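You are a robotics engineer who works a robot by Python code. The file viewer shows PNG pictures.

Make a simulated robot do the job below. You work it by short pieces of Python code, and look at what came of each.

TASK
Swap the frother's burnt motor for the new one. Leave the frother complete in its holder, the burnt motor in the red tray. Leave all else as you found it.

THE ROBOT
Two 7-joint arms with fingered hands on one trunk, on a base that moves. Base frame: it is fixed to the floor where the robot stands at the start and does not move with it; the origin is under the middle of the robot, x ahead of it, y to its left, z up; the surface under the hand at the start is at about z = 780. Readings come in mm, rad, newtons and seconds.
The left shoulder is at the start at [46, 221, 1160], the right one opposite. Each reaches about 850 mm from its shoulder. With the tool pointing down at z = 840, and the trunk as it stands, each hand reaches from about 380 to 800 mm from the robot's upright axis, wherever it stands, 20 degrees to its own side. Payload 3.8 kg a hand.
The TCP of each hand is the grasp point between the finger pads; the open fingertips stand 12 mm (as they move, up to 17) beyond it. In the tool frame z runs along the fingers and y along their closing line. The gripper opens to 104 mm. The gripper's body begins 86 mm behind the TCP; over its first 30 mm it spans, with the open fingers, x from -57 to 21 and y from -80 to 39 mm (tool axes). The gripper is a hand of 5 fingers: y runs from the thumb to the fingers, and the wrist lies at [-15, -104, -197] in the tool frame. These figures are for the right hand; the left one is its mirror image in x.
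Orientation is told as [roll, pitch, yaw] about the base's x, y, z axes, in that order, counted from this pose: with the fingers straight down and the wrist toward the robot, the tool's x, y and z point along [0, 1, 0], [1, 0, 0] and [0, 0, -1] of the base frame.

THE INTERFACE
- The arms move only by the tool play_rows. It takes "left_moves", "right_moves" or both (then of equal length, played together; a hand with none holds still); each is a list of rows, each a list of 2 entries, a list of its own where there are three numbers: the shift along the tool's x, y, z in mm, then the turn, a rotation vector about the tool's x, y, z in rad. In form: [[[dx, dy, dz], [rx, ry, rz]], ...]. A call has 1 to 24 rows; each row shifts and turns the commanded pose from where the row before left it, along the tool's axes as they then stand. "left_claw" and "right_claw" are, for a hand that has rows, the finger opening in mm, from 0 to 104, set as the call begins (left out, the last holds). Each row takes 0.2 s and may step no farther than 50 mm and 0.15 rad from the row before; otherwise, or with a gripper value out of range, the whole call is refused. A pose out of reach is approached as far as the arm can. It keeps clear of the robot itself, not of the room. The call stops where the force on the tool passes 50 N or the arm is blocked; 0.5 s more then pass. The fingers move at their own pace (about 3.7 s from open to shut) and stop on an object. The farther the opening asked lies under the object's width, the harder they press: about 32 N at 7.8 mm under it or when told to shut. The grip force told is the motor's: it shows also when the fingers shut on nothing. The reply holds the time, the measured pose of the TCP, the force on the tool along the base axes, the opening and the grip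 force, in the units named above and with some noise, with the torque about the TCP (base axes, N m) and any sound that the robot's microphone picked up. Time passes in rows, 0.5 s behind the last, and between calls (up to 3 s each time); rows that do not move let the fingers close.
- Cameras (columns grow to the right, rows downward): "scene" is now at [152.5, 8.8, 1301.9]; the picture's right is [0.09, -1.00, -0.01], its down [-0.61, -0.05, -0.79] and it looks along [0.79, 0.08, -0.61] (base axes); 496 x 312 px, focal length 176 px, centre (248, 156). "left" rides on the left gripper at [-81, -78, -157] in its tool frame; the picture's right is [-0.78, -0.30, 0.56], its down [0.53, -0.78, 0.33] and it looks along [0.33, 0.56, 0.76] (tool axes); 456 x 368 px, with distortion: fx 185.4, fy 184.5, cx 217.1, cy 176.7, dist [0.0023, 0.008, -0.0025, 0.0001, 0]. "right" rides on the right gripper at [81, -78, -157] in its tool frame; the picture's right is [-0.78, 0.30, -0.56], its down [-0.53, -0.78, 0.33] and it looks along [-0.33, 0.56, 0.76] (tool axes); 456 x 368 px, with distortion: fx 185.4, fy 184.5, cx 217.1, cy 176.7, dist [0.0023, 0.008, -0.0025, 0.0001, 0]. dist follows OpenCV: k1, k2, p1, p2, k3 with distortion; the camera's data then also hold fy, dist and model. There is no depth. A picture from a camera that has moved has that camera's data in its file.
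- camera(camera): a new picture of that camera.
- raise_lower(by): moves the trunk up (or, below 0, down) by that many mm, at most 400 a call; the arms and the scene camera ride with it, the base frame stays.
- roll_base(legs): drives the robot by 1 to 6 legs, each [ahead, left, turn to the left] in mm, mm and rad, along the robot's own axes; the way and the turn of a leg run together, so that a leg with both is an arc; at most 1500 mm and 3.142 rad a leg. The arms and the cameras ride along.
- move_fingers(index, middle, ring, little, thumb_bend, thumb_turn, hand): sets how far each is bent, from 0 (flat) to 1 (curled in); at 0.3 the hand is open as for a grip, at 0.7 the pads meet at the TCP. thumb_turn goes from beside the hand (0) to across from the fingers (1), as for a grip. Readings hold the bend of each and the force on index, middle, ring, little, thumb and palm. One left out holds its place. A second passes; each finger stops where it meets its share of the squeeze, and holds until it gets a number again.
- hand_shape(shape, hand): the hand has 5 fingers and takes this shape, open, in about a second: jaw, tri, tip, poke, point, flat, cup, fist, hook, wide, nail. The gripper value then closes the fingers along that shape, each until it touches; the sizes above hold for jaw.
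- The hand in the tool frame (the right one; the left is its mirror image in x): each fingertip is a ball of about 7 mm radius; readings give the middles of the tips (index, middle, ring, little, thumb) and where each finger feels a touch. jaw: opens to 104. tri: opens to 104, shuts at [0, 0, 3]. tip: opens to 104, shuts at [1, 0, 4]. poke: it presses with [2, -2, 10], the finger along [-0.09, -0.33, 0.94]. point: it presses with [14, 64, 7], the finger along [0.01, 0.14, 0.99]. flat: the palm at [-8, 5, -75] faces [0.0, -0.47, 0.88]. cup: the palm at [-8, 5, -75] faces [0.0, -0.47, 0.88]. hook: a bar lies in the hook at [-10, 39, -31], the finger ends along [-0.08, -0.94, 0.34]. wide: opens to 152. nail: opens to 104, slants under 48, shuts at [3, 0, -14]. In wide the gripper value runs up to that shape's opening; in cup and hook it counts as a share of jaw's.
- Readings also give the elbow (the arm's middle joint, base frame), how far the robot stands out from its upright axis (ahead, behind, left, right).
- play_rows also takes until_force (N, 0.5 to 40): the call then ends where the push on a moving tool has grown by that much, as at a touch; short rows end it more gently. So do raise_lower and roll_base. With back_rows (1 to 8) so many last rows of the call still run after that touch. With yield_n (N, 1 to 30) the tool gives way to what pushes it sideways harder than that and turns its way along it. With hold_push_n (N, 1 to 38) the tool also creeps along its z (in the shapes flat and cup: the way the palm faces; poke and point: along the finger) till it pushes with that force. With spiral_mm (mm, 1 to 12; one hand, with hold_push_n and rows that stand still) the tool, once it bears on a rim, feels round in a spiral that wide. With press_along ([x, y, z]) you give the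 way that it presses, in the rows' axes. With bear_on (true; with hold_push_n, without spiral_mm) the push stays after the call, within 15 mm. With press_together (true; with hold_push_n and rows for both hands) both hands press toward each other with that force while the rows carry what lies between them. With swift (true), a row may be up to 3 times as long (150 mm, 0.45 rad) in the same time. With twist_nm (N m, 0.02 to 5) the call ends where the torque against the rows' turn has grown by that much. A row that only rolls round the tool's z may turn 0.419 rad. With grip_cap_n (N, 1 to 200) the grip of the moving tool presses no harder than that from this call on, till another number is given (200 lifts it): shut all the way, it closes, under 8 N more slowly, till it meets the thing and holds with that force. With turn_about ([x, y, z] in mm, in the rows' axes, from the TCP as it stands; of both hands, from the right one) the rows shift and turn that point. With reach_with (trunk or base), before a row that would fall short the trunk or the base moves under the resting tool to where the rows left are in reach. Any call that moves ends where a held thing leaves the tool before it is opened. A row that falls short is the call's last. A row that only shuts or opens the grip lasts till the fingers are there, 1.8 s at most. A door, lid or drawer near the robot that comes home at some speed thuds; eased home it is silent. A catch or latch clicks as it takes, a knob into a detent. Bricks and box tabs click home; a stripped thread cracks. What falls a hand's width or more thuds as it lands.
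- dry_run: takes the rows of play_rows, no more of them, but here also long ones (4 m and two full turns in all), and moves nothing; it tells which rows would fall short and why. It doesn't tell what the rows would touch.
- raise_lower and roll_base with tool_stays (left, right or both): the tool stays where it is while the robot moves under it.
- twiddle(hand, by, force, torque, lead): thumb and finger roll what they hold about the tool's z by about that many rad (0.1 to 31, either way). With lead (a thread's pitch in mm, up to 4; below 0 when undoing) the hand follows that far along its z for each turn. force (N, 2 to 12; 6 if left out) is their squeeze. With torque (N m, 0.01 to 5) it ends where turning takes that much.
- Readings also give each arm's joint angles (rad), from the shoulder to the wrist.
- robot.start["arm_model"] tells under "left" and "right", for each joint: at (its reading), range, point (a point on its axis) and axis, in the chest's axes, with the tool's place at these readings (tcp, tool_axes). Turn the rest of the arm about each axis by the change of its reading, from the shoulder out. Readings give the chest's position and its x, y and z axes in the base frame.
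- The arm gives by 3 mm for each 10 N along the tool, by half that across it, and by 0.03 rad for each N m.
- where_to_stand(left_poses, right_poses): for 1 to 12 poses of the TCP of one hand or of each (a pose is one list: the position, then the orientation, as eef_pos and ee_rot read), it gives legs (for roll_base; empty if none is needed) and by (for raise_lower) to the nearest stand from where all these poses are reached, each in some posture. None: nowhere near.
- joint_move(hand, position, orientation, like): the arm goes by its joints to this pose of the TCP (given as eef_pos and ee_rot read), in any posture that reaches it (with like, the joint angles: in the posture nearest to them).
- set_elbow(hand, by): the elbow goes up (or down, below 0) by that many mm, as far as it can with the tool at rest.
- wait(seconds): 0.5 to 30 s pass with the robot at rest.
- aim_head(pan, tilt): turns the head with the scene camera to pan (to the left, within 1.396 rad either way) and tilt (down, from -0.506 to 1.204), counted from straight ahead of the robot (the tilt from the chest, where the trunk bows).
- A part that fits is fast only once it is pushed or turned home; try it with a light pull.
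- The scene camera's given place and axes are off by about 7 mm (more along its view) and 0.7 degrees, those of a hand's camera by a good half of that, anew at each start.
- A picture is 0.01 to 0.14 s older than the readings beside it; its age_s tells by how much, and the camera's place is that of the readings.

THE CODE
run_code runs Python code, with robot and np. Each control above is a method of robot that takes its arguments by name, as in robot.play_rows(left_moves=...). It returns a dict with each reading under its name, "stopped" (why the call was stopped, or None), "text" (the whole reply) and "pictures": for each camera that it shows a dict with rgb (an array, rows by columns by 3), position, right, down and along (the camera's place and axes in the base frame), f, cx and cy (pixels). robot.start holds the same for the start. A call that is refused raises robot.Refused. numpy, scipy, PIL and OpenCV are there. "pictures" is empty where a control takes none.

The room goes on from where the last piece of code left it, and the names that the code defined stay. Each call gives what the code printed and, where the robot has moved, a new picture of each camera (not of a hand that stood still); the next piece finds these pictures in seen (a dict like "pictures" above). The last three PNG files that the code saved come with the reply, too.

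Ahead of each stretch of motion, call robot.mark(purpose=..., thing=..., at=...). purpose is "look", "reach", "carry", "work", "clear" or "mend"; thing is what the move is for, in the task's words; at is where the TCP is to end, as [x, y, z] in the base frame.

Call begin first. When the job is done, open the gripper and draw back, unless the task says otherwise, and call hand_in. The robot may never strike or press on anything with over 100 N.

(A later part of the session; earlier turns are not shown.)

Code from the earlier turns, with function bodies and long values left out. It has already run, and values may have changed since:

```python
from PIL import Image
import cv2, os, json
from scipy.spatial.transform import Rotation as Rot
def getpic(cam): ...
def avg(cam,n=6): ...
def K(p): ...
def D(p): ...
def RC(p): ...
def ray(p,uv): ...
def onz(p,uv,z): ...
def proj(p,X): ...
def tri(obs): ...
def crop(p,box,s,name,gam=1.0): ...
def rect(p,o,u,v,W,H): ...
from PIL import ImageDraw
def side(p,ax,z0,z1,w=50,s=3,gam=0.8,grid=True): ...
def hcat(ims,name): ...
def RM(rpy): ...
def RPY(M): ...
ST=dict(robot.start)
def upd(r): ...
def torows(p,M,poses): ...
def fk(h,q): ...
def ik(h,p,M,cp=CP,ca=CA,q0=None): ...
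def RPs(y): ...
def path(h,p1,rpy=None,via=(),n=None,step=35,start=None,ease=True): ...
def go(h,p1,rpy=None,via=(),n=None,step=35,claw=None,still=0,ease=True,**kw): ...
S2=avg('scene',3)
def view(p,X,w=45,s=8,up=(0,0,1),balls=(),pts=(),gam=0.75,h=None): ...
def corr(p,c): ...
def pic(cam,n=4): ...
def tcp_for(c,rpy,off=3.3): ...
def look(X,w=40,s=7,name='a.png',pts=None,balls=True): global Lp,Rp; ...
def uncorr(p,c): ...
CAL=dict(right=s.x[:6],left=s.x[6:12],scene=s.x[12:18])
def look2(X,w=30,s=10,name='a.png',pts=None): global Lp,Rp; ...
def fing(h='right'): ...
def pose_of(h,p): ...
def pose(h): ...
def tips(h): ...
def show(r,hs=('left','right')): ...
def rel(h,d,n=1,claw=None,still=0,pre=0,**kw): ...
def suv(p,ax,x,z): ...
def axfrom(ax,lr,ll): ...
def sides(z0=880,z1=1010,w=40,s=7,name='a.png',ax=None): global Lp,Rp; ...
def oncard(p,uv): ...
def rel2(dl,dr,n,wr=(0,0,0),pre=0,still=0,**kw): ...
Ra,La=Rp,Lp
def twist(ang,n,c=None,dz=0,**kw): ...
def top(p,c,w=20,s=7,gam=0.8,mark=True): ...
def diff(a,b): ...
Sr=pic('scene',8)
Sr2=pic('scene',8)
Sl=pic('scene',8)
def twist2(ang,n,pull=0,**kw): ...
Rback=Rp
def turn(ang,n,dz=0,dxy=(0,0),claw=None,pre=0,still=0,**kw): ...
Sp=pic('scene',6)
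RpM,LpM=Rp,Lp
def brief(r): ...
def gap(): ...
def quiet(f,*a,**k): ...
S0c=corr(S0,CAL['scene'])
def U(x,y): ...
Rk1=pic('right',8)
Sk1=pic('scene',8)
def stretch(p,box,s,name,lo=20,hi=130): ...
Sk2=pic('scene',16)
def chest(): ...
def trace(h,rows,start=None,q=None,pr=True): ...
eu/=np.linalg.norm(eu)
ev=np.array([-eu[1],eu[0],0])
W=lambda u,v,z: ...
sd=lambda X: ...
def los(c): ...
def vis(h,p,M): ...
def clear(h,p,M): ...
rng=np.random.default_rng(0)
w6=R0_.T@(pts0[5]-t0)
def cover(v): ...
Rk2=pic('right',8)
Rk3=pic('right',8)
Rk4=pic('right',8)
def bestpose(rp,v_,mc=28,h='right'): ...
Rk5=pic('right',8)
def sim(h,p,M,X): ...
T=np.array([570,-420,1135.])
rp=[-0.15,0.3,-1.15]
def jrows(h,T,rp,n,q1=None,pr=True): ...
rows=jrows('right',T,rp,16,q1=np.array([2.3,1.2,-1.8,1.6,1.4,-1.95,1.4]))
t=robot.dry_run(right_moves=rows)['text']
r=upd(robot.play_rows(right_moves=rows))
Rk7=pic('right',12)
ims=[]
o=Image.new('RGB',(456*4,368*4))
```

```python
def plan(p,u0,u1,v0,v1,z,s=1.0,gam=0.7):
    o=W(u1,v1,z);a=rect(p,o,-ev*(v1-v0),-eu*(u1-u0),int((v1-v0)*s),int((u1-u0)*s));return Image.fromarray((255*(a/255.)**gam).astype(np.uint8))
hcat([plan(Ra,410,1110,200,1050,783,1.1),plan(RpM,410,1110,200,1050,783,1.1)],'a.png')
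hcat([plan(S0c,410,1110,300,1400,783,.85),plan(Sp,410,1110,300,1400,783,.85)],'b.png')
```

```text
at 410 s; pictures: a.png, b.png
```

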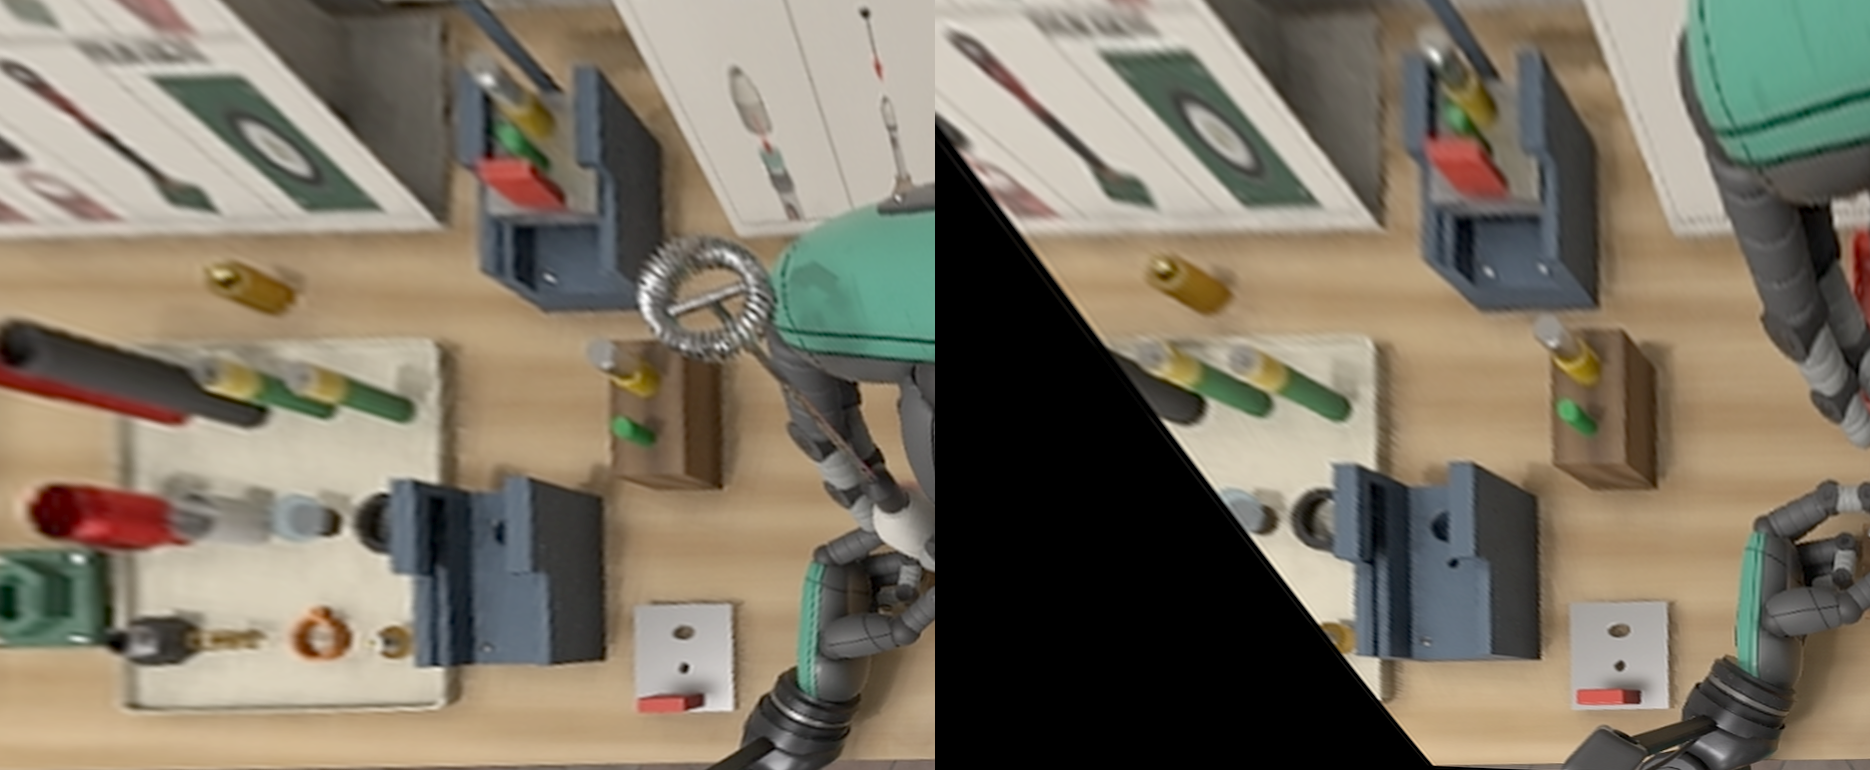

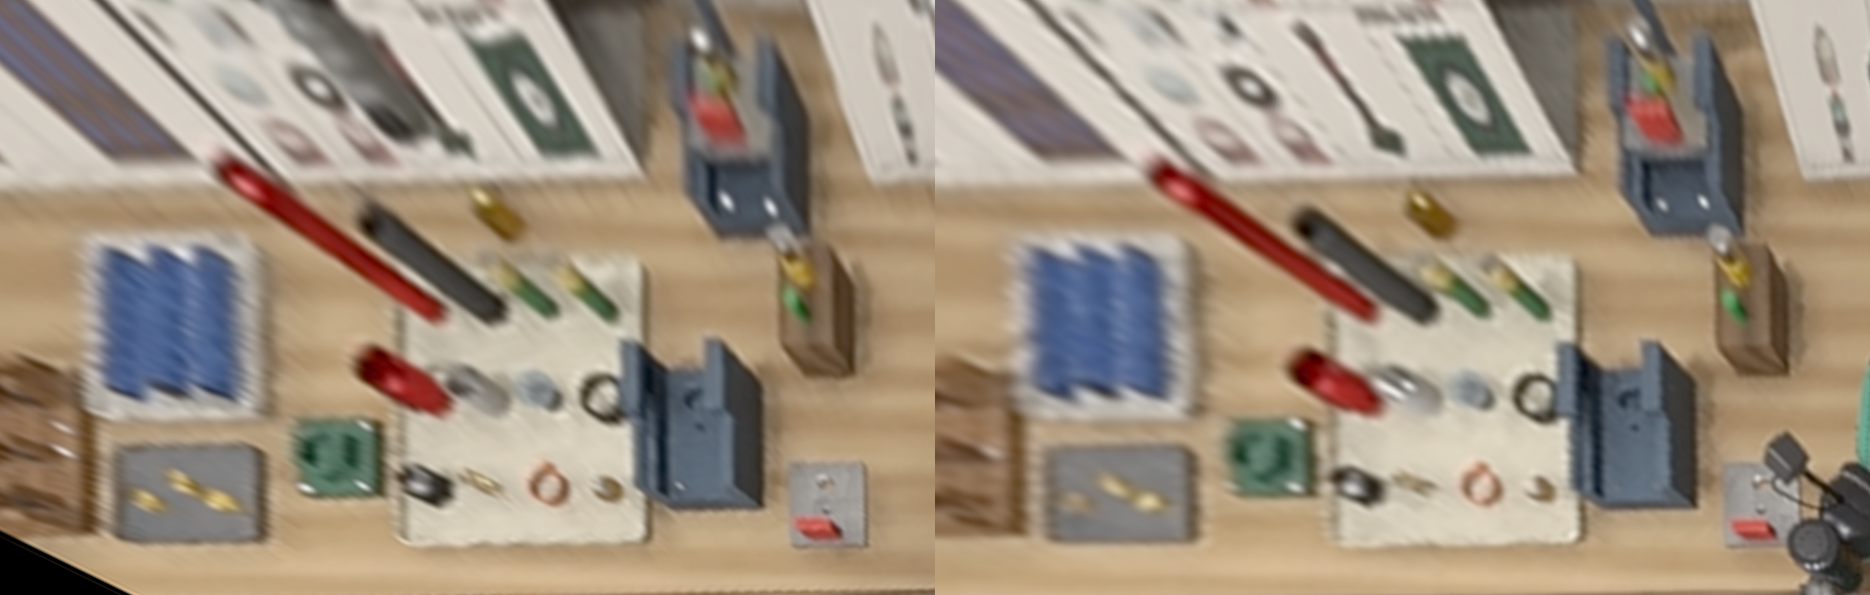

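```python
def floorplan(p,s=0.25):
    im=plan(p,-1500,1100,-850,1750,0,s,0.6);dr=ImageDraw.Draw(im)
    for u in range(-1500,1101,500):dr.text((0,(1100-u)*s),f'u{u}',fill='yellow')
    for v in range(-500,1751,500):dr.text(((1750-v)*s,0),f'v{v}',fill='yellow')
    x,y,_=ST['robot x, y, heading'];c=np.array([x,y,0]);X,Y=(1750-c@ev)*s,(1100-c@eu)*s;dr.ellipse([X-300*s,Y-300*s,X+300*s,Y+300*s],outline='red');return im
a=[floorplan(p) for p in (Rback,Rk7,Sp,Sk2,Sr,Sk1)]
o=Image.new('RGB',(650*3,1300))
for i,im in enumerate(a):o.paste(im,(650*(i%3),650*(i//3)))
o.save('a.png')
```

```text
at 410 s; pictures: a.png
```

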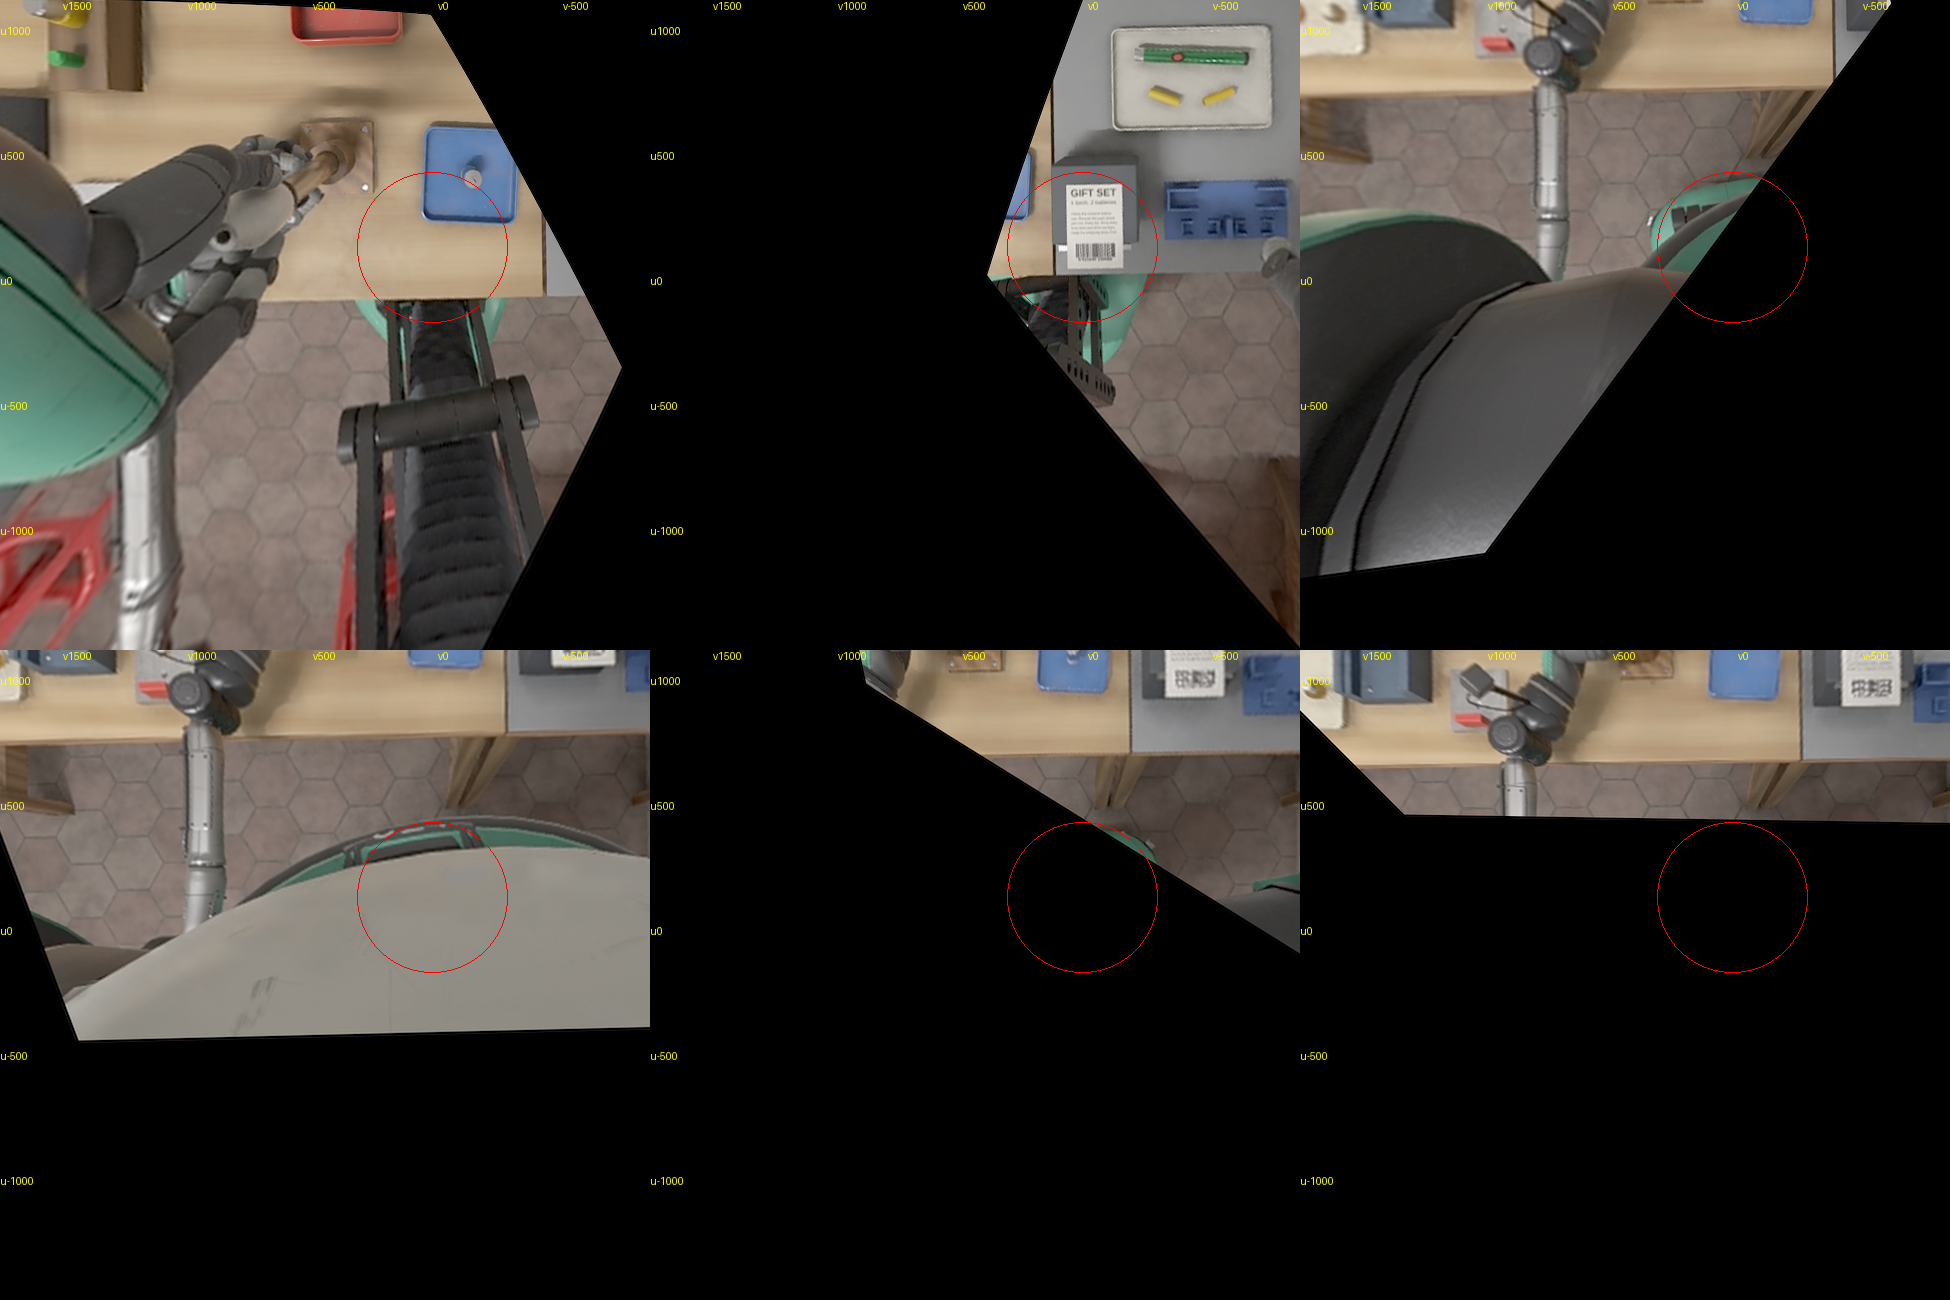

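```python
def fl(p,u0,u1,v0,v1,s=1.0,z=3,k=5):
    o=W(u1,v1,z);a=rect(p,o,-ev*(v1-v0),-eu*(u1-u0),int((v1-v0)*s),int((u1-u0)*s)).astype(np.float32)
    m=cv2.medianBlur(a.astype(np.uint8),int(80*s)//2*2+1).astype(np.float32)+2
    return Image.fromarray(np.clip(128+k*60*(a+2-m)/m,0,255).astype(np.uint8))
def vcat(ims,name):
    o=Image.new('RGB',(max(i.width for i in ims),sum(i.height for i in ims)));y=0
    for i in ims:o.paste(i,(0,y));y+=i.height
    o.save(name)
S2c=corr(S2,CAL['scene']);Sk2=pic('scene',40)
vcat([fl(p,350,850,-850,900) for p in (S2c,Sk2)],'a.png')
Rk7=pic('right',40)
hcat([fl(Rk7,-1100,100,-850,-50),fl(Rback,-1200,0,200,1250)],'b.png')
```

```text
at 410 s; pictures: a.png, b.png
```

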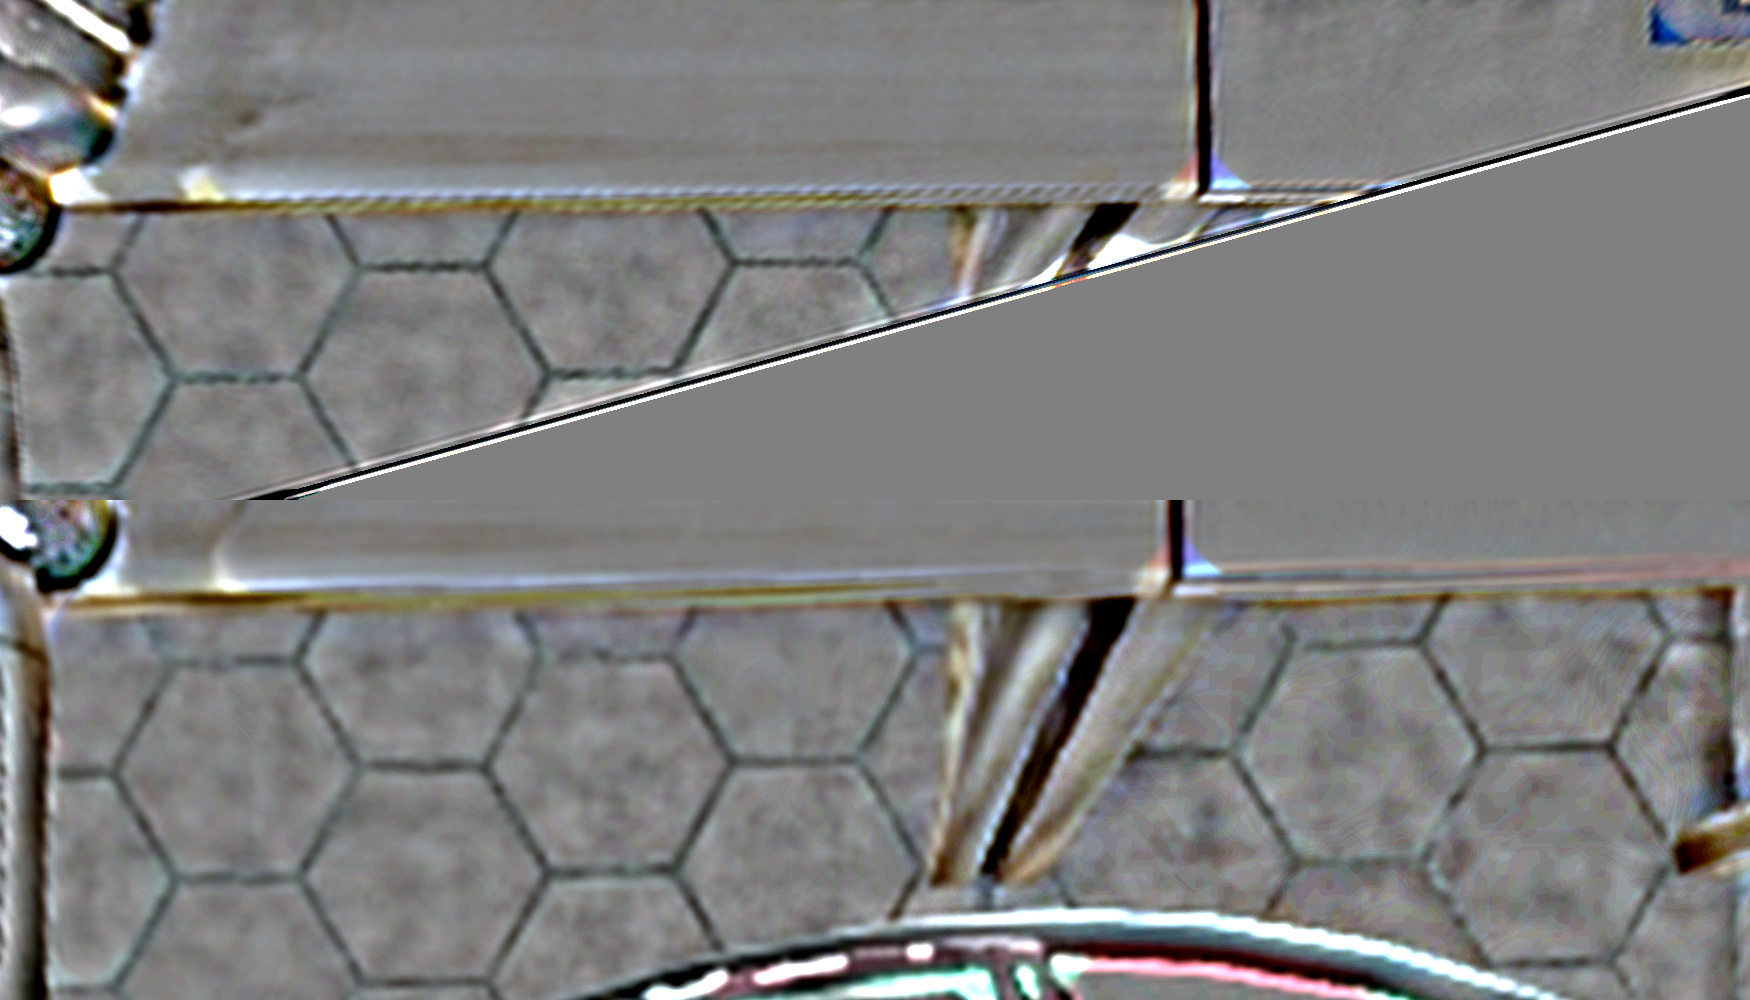

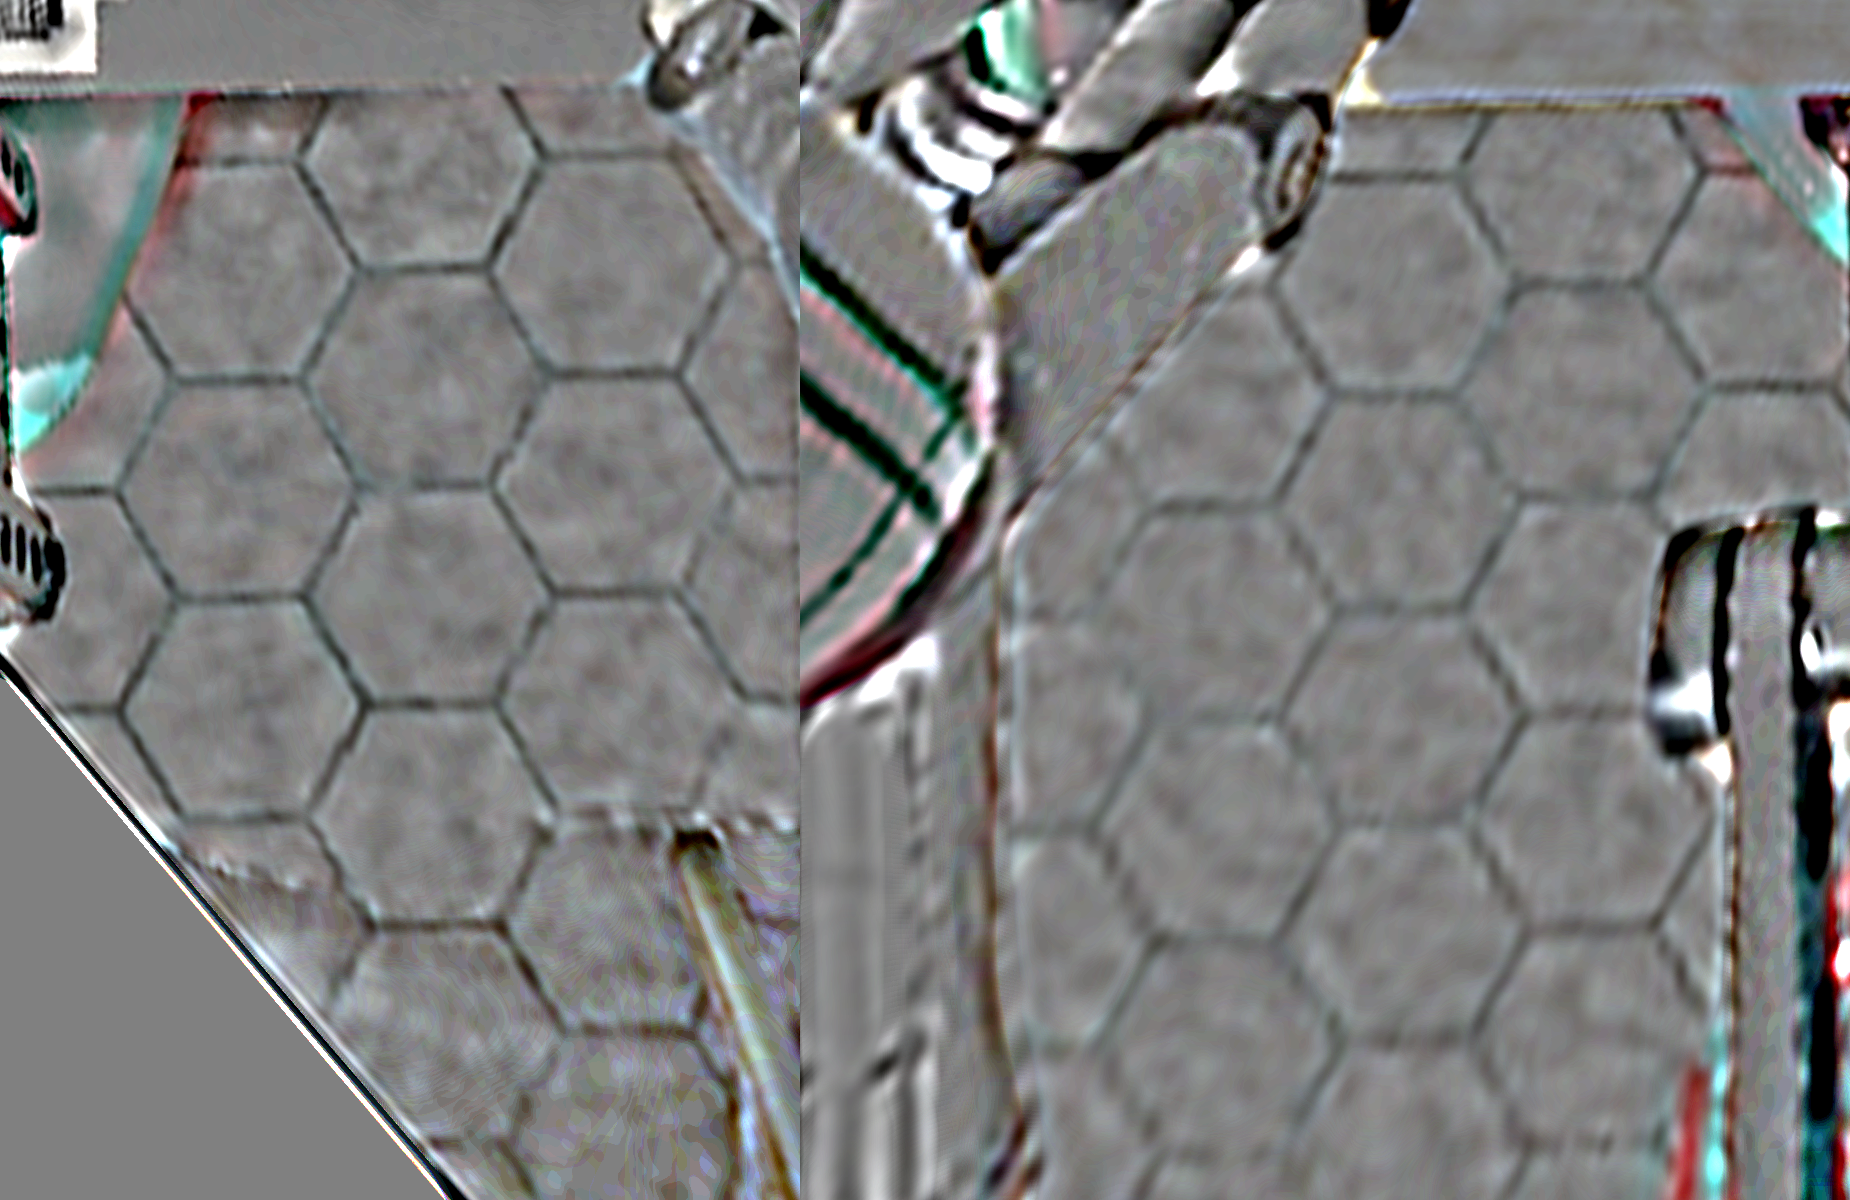

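```python
hcat([fl(Sk2,-300,800,700,1750,0.9),fl(Sr2,0,800,-850,0,0.9)],'a.png')
vcat([fl(Sl,0,900,-100,2300,0.75),fl(Sp,0,900,-100,2300,0.75)],'b.png')
```

```text
at 410 s; pictures: a.png, b.png
```

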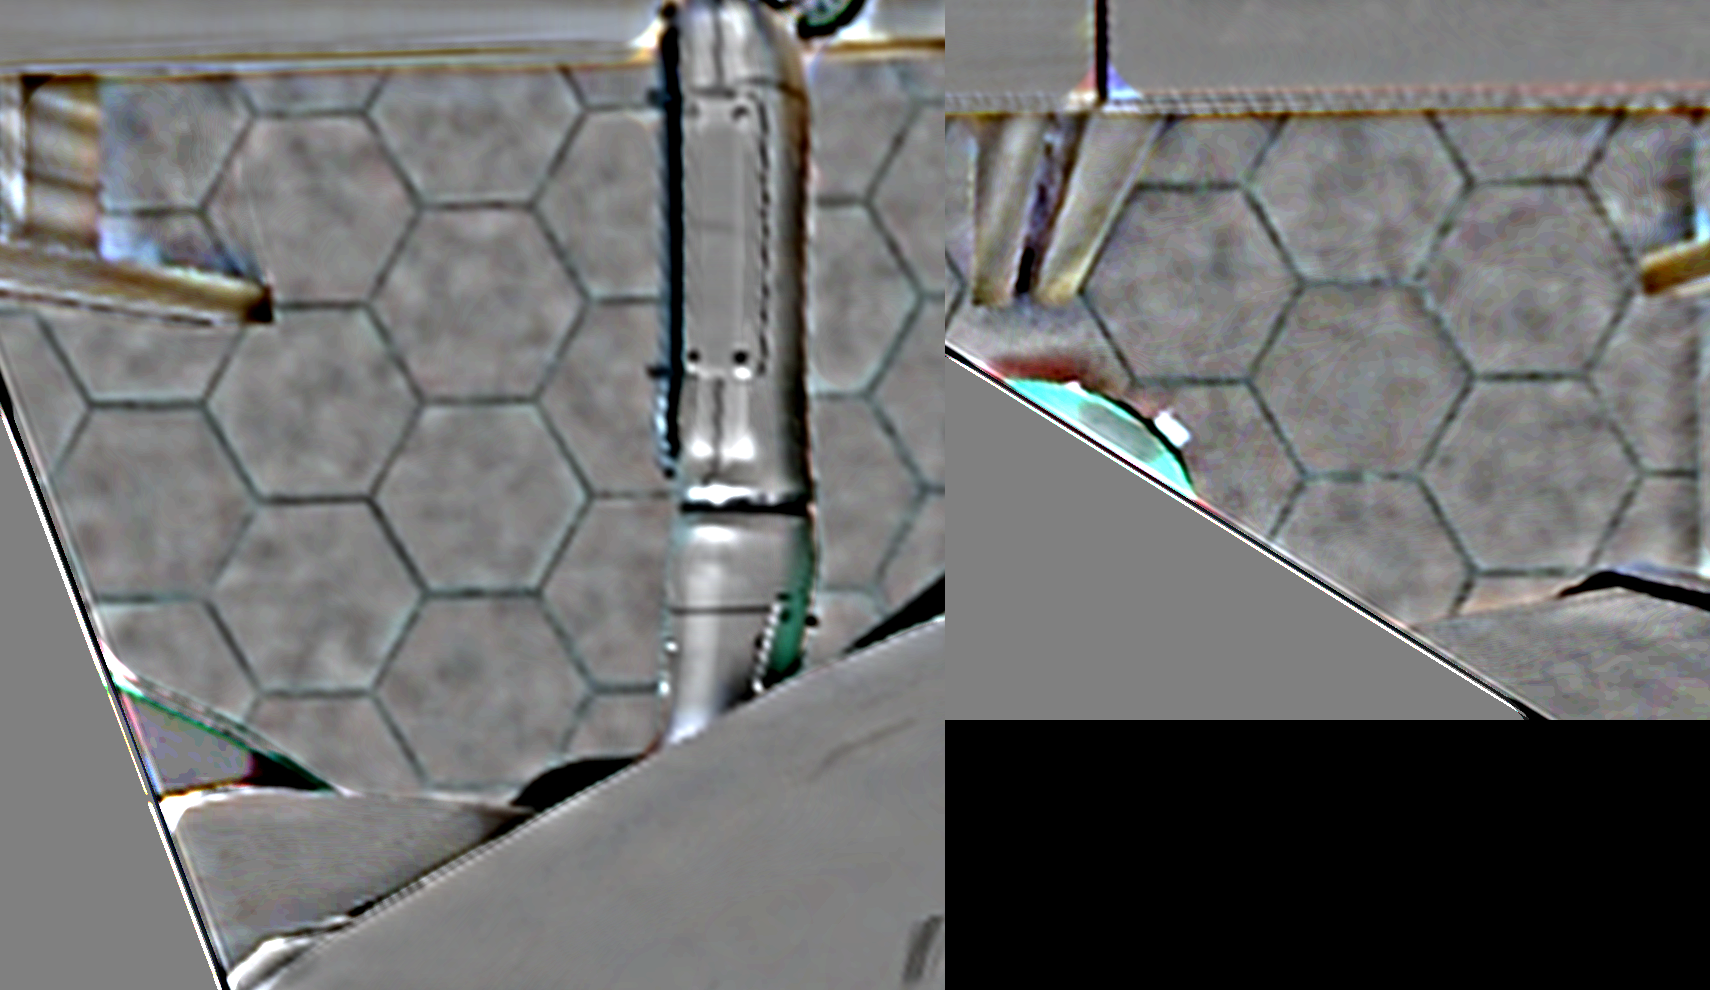

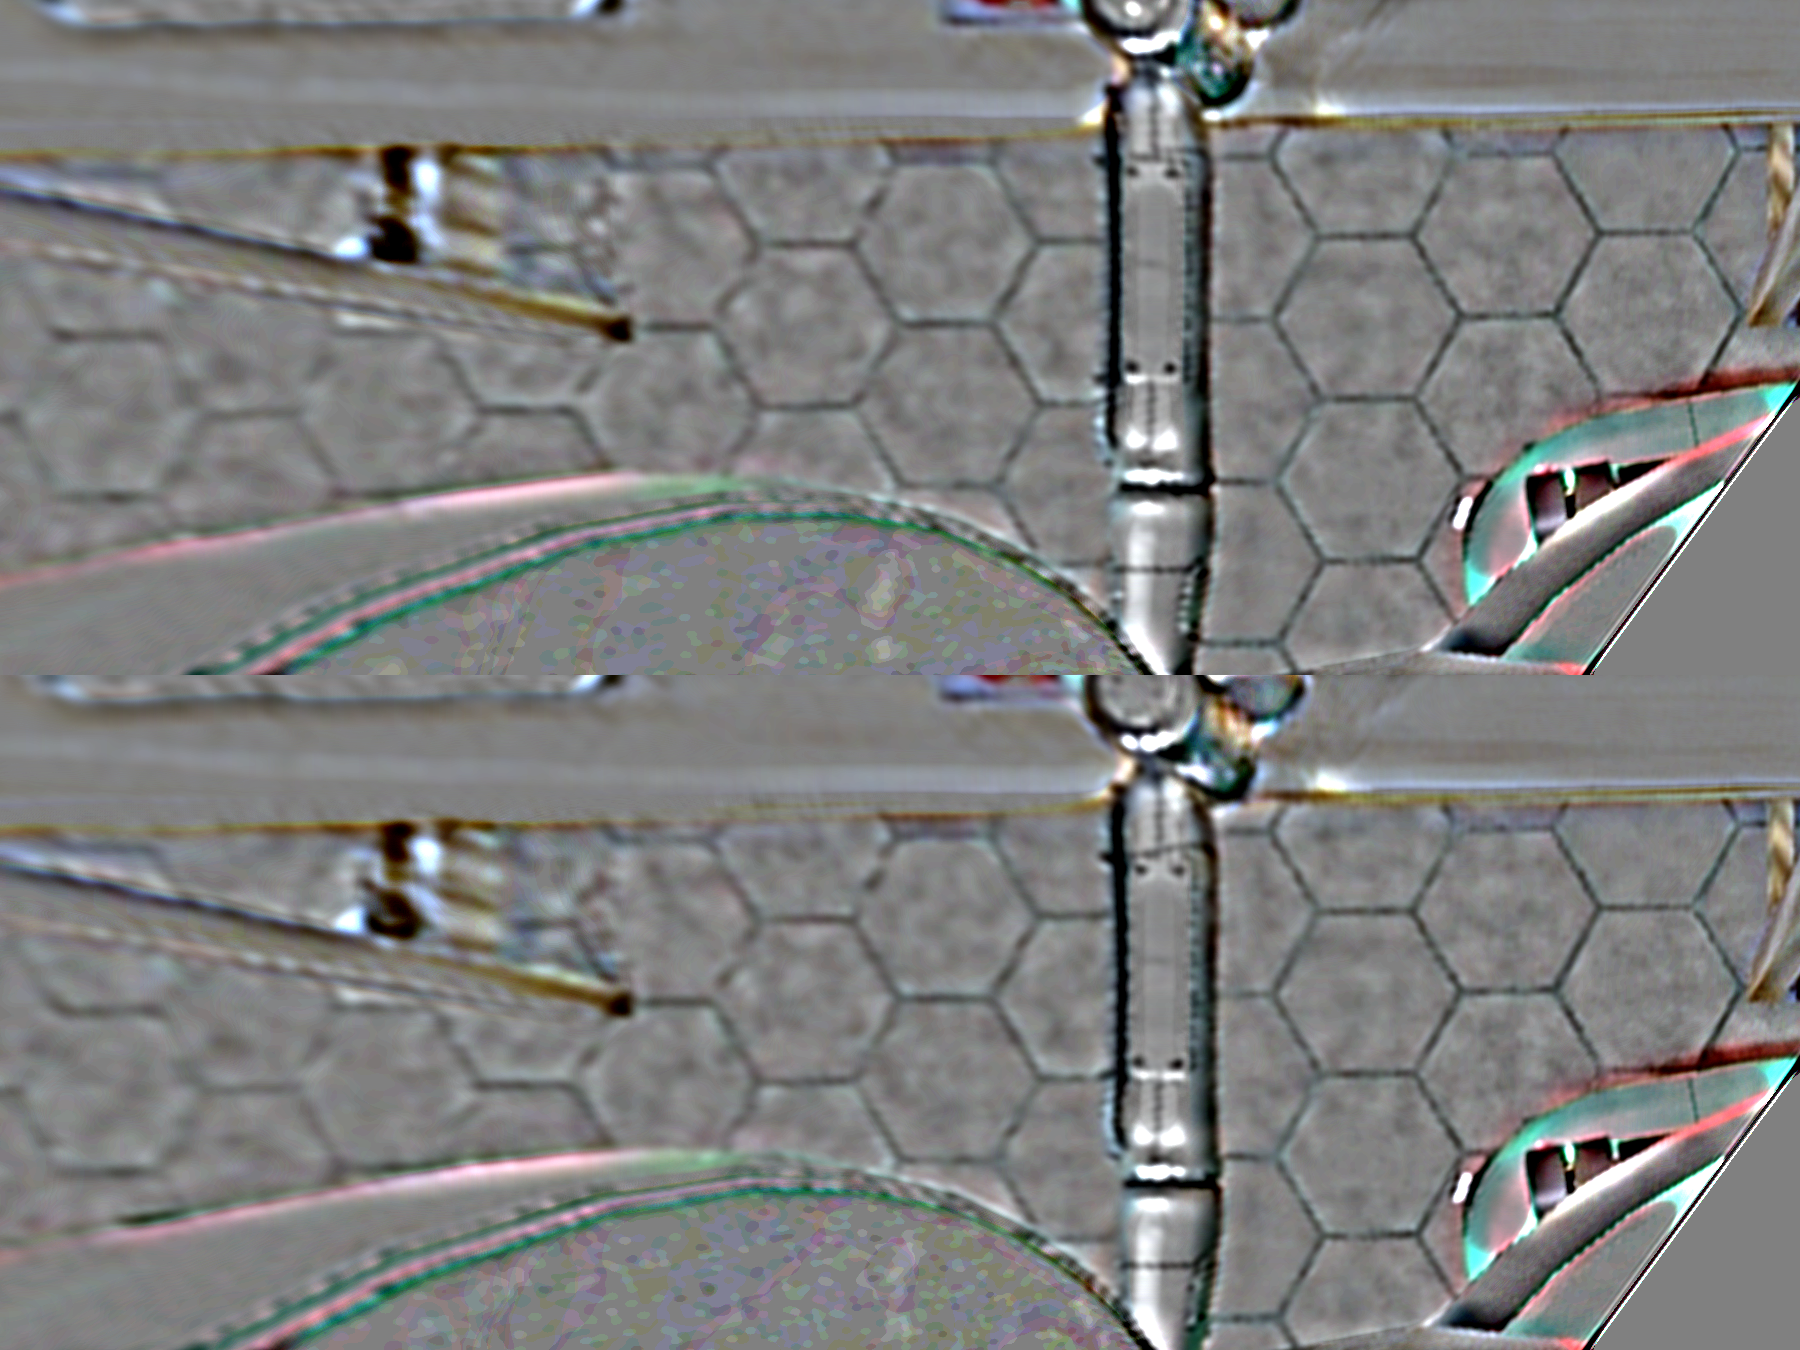

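```python
def vline(obs):
    A=[];b=[]
    for p,uv in obs:
        o,d=ray(p,uv);n=np.array([d[1],-d[0]]);n/=np.linalg.norm(n);A.append(n);b.append(n@o[:2])
    x=np.linalg.lstsq(np.array(A),np.array(b),rcond=None)[0];X=np.r_[x,0];return X@eu,X@ev
print('corner',vline([(Rk1,(1000/3,135/3)),(Rk4,(1300/3,352/3)),(Rk2,(1300/3,300/3)),(Sr2,U(735,120))]))
for p,uv in [(Rk1,(686/3,395/3)),(Rk2,(250/3,413/3)),(Rk2,(262/3,422/3)),(Rk7,(700/3,25/3)),(Rk7,(795/3,400/3))]:
    X=onz(p,uv,780);print(X@eu,X@ev)
X=onz(Rk7,(700/3,860/3),0);print('floor/wall',X@eu,X@ev)
X=tri([(Rk3,(722/3,55/3)),(Rk5,(630/3,52/3))]);print('card top',X,X[0]@eu,X[0]@ev)
F2=np.array([W(u,v,0) for u in range(750,1151,100) for v in range(-800,801,100)])
cp,ca=chest();shl=cp+ca@[39.7,221.1,0];q0=np.array(ST['left_joint angles']);p0,M0=pose('left');res=[]
for i in range(6000):
    M=Rot.from_rotvec(rng.normal(0,0.6,3)).as_matrix()@M0;p=np.array([rng.uniform(300,520),rng.uniform(220,450),rng.uniform(500,680)])
    if np.linalg.norm(p+M@(w6*[-1,1,1])-shl)>595:continue
    c=p+M@[-81,-78,-157]
    if c[2]>760:continue
    res.append((sim('left',p,M,F2).mean(),Rot.from_matrix(M@M0.T).magnitude(),p,RPY(M),c))
res.sort(key=lambda a:-(a[0]-0.15*a[1]))
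for a in res[:10]:
    q,e,pts=ik('left',a[2],RM(a[3]),cp,ca,q0);print(np.round(a[:2],2),a[2].round(),a[3].round(2),a[4].round(),round(e,1),q.round(1))
```

```text
corner (np.float64(1147.8767848399655), np.float64(-853.3856994891324))
1131.0628306033598 -822.8849587678105
1119.4818839706281 -69.44952578667116
1115.2474349994384 -75.4255990681746
1127.5291984261605 -820.2099824393471
676.0819071730717 -826.2068656376292
floor/wall -554.7331341133247 -853.0037477866033
card top (array([1030.3, -277.3, 1045. ]), [0.5, 0.5]) 1063.5657023560627 -85.09627942427966
[1.   0.59] [302. 372. 593.] [-1.09  0.34  0.13] [263. 470. 754.] 0.0 [-0.4  0.4  0.5  1.1  1.7 -1.3 -0.6]
[1.   0.65] [368. 313. 522.] [-1.01  0.35  0.33] [319. 392. 691.] 0.0 [-0.2  0.2  0.4  1.   1.6 -1.  -0.6]
[1.   0.67] [342. 228. 561.] [-1.09  0.48  0.45] [295. 319. 725.] 0.0 [-0.5  0.2  0.2  1.4  1.7 -0.8 -0.3]
[1.  0.7] [367. 294. 506.] [-0.97  0.29  0.53] [299. 352. 677.] 0.0 [-0.3  0.1  0.4  1.   1.8 -0.8 -0.7]
[0.99 0.66] [320. 347. 558.] [-1.17  0.54  0.39] [280. 452. 715.] 0.0 [-0.3  0.3  0.6  1.   1.7 -1.2 -0.4]
[0.99 0.67] [306. 279. 579.] [-1.29  0.58  0.49] [245. 393. 723.] 0.0 [-0.5  0.1  0.5  1.3  1.8 -1.  -0.3]
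[1.   0.76] [335. 315. 530.] [-0.92  0.31  0.  ] [310. 391. 706.] 0.0 [-0.2  0.4  0.3  1.   1.6 -1.1 -0.7]
[0.96 0.53] [346. 225. 531.] [-1.19  0.35  0.41] [274. 320. 683.] 0.0 [-0.4  0.1  0.3  1.1  1.9 -0.9 -0.7]
[1.   0.77] [333. 242. 544.] [-1.07  0.52  0.63] [281. 325. 710.] 0.0 [-0.6  0.1  0.2  1.4  1.8 -0.7 -0.3]
[1.   0.77] [388. 301. 536.] [-1.03  0.5   0.61] [338. 379. 706.] 0.0 [-0.4  0.2  0.3  1.2  1.7 -0.8 -0.2]
at 410 s; pictures: none, as the robot has not moved
```

```python
T=np.array([345,250,560.]);rp=[-1.09,0.45,0.42]
robot.mark(purpose='look',thing="frother's whisk",at=T.tolist())
p,M=pose('left');p1=p-M[:,2]*30+[0,0,4]
rows=torows(p,M,[(p+(p1-p)*0.35,M),(p1,M)])+path('left',T,rp,via=[p1+[-10,60,20],[400,220,960],[300,250,900],[345,250,720]],n=20,start=(p1,M))
_=trace('left',rows);t=robot.dry_run(left_moves=rows)['text'];print(t);print(max(np.linalg.norm(x[0]) for x in rows),max(np.linalg.norm(x[1]) for x in rows))
```

```text
[609.  67. 874.] err 0.0 elb [145. 295. 880.] wr [469. 241. 859.] cam [503. 206. 955.] [-0.   0.3 -0.1  1.8  1.8 -0.5  0.1]
[605.  86. 877.] err 0.0 elb [139. 297. 880.] wr [465. 260. 862.] cam [499. 225. 958.] [-0.   0.3 -0.1  1.8  1.8 -0.6  0.1]
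[599. 100. 882.] err 0.0 elb [131. 305. 883.] wr [459. 273. 871.] cam [494. 238. 966.] [-0.1  0.3 -0.   1.8  1.8 -0.6  0.1]
[587. 114. 888.] err 0.0 elb [117. 314. 887.] wr [446. 288. 882.] cam [483. 251. 976.] [-0.1  0.3 -0.   1.9  1.7 -0.6  0.2]
[569. 129. 895.] err 0.0 elb [ 98. 321. 894.] wr [427. 302. 894.] cam [466. 265. 986.] [-0.2  0.3  0.1  2.   1.7 -0.7  0.2]
[546. 144. 901.] err 0.0 elb [ 74. 325. 901.] wr [403. 316. 906.] cam [445. 278. 997.] [-0.3  0.3  0.1  2.1  1.7 -0.7  0.3]
[520. 160. 905.] err 0.0 elb [ 47. 321. 910.] wr [376. 331. 917.] cam [ 421.  291. 1007.] [-0.4  0.3  0.2  2.2  1.7 -0.7  0.3]
[491. 175. 907.] err 0.0 elb [ 19. 309. 919.] wr [347. 345. 927.] cam [ 394.  304. 1014.] [-0.5  0.3  0.3  2.2  1.6 -0.8  0.3]
[459. 190. 905.] err 0.0 elb [ -8. 292. 931.] wr [315. 359. 933.] cam [ 365.  317. 1017.] [-0.6  0.2  0.4  2.3  1.7 -0.9  0.3]
[427. 205. 897.] err 0.0 elb [-32. 273. 944.] wr [282. 372. 932.] cam [ 336.  329. 1014.] [-0.7  0.1  0.5  2.3  1.7 -1.   0.3]
[396. 219. 880.] err 0.0 elb [-50. 257. 958.] wr [252. 384. 924.] cam [ 309.  339. 1003.] [-0.8  0.1  0.6  2.3  1.7 -1.1  0.2]
[372. 230. 853.] err 0.0 elb [-61. 246. 968.] wr [228. 393. 905.] cam [288. 347. 982.] [-0.8  0.   0.6  2.3  1.8 -1.1  0.1]
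[355. 238. 820.] err 0.0 elb [-64. 243. 971.] wr [212. 398. 881.] cam [275. 352. 954.] [-0.8  0.   0.6  2.2  1.8 -1.1  0. ]
[346. 243. 784.] err 0.0 elb [-62. 246. 969.] wr [204. 401. 853.] cam [270. 354. 922.] [-0.8  0.   0.6  2.1  1.7 -1.1 -0. ]
[341. 246. 747.] err 0.0 elb [-57. 252. 964.] wr [201. 402. 824.] cam [270. 354. 891.] [-0.8  0.1  0.5  2.   1.7 -1.1 -0.1]
[340. 248. 712.] err 0.0 elb [-49. 259. 957.] wr [201. 401. 797.] cam [273. 352. 860.] [-0.7  0.1  0.5  1.9  1.7 -1.  -0.1]
[341. 249. 679.] err 0.0 elb [-39. 266. 949.] wr [203. 400. 770.] cam [277. 350. 831.] [-0.7  0.1  0.4  1.8  1.7 -1.  -0.2]
[342. 250. 648.] err 0.0 elb [-28. 273. 941.] wr [207. 398. 746.] cam [282. 348. 803.] [-0.7  0.1  0.4  1.7  1.7 -0.9 -0.2]
[343. 250. 621.] err 0.0 elb [-16. 278. 933.] wr [210. 396. 724.] cam [287. 346. 779.] [-0.6  0.2  0.4  1.6  1.7 -0.9 -0.3]
[344. 250. 596.] err 0.0 elb [ -4. 281. 925.] wr [212. 395. 705.] cam [291. 343. 757.] [-0.6  0.2  0.3  1.5  1.7 -0.9 -0.3]
[345. 250. 576.] err 0.0 elb [  6. 283. 919.] wr [215. 393. 688.] cam [294. 341. 738.] [-0.5  0.2  0.3  1.4  1.7 -0.8 -0.3]
[345. 250. 560.] err 0.0 elb [ 15. 284. 914.] wr [216. 391. 676.] cam [297. 340. 724.] [-0.5  0.2  0.3  1.4  1.7 -0.8 -0.3]
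every row is in reach
left fingertips at the last pose, as now bent (base frame): [[368.0, 250.0, 553.0], [360.0, 255.0, 539.0], [315.0, 301.0, 565.0], [307.0, 310.0, 559.0], [323.0, 236.0, 569.0]]
38.05535992369802 0.041703907724665264
at 410 s; pictures: scene
```

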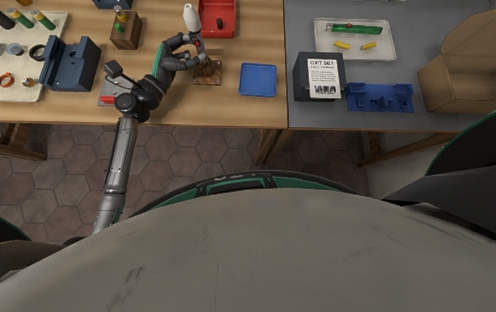

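```python
r=upd(robot.play_rows(left_moves=rows));show(r)
Lk1=pic('left',30);crop(Lk1,(0,0,456,368),3.5,'a.png',0.7)
vcat([fl(Lk1,450,1200,-900,900)],'b.png')
```

```text
t 415.2 stopped: None
left [344.1 249.2 558.5] [-1.097  0.452  0.412] contact_force=[0.8, -0.6, 0.2] wrist_torque=[-0.02, 0.0, -0.02] width=35.1 gripper_force=0.0 finger forces=[0.0, 0.0, 0.0, 0.0, 0.1, 0.0]
right [ 569.3 -421.7 1132.9] [-0.148  0.298 -1.149] contact_force=[0.4, -0.1, 0.1] wrist_torque=[0.01, -0.04, -0.01] width=26.8 gripper_force=0.2 finger forces=[0.0, 0.0, 0.0, 0.0, 0.1, 0.0]
at 415 s; pictures: scene, left, a.png, b.png
```

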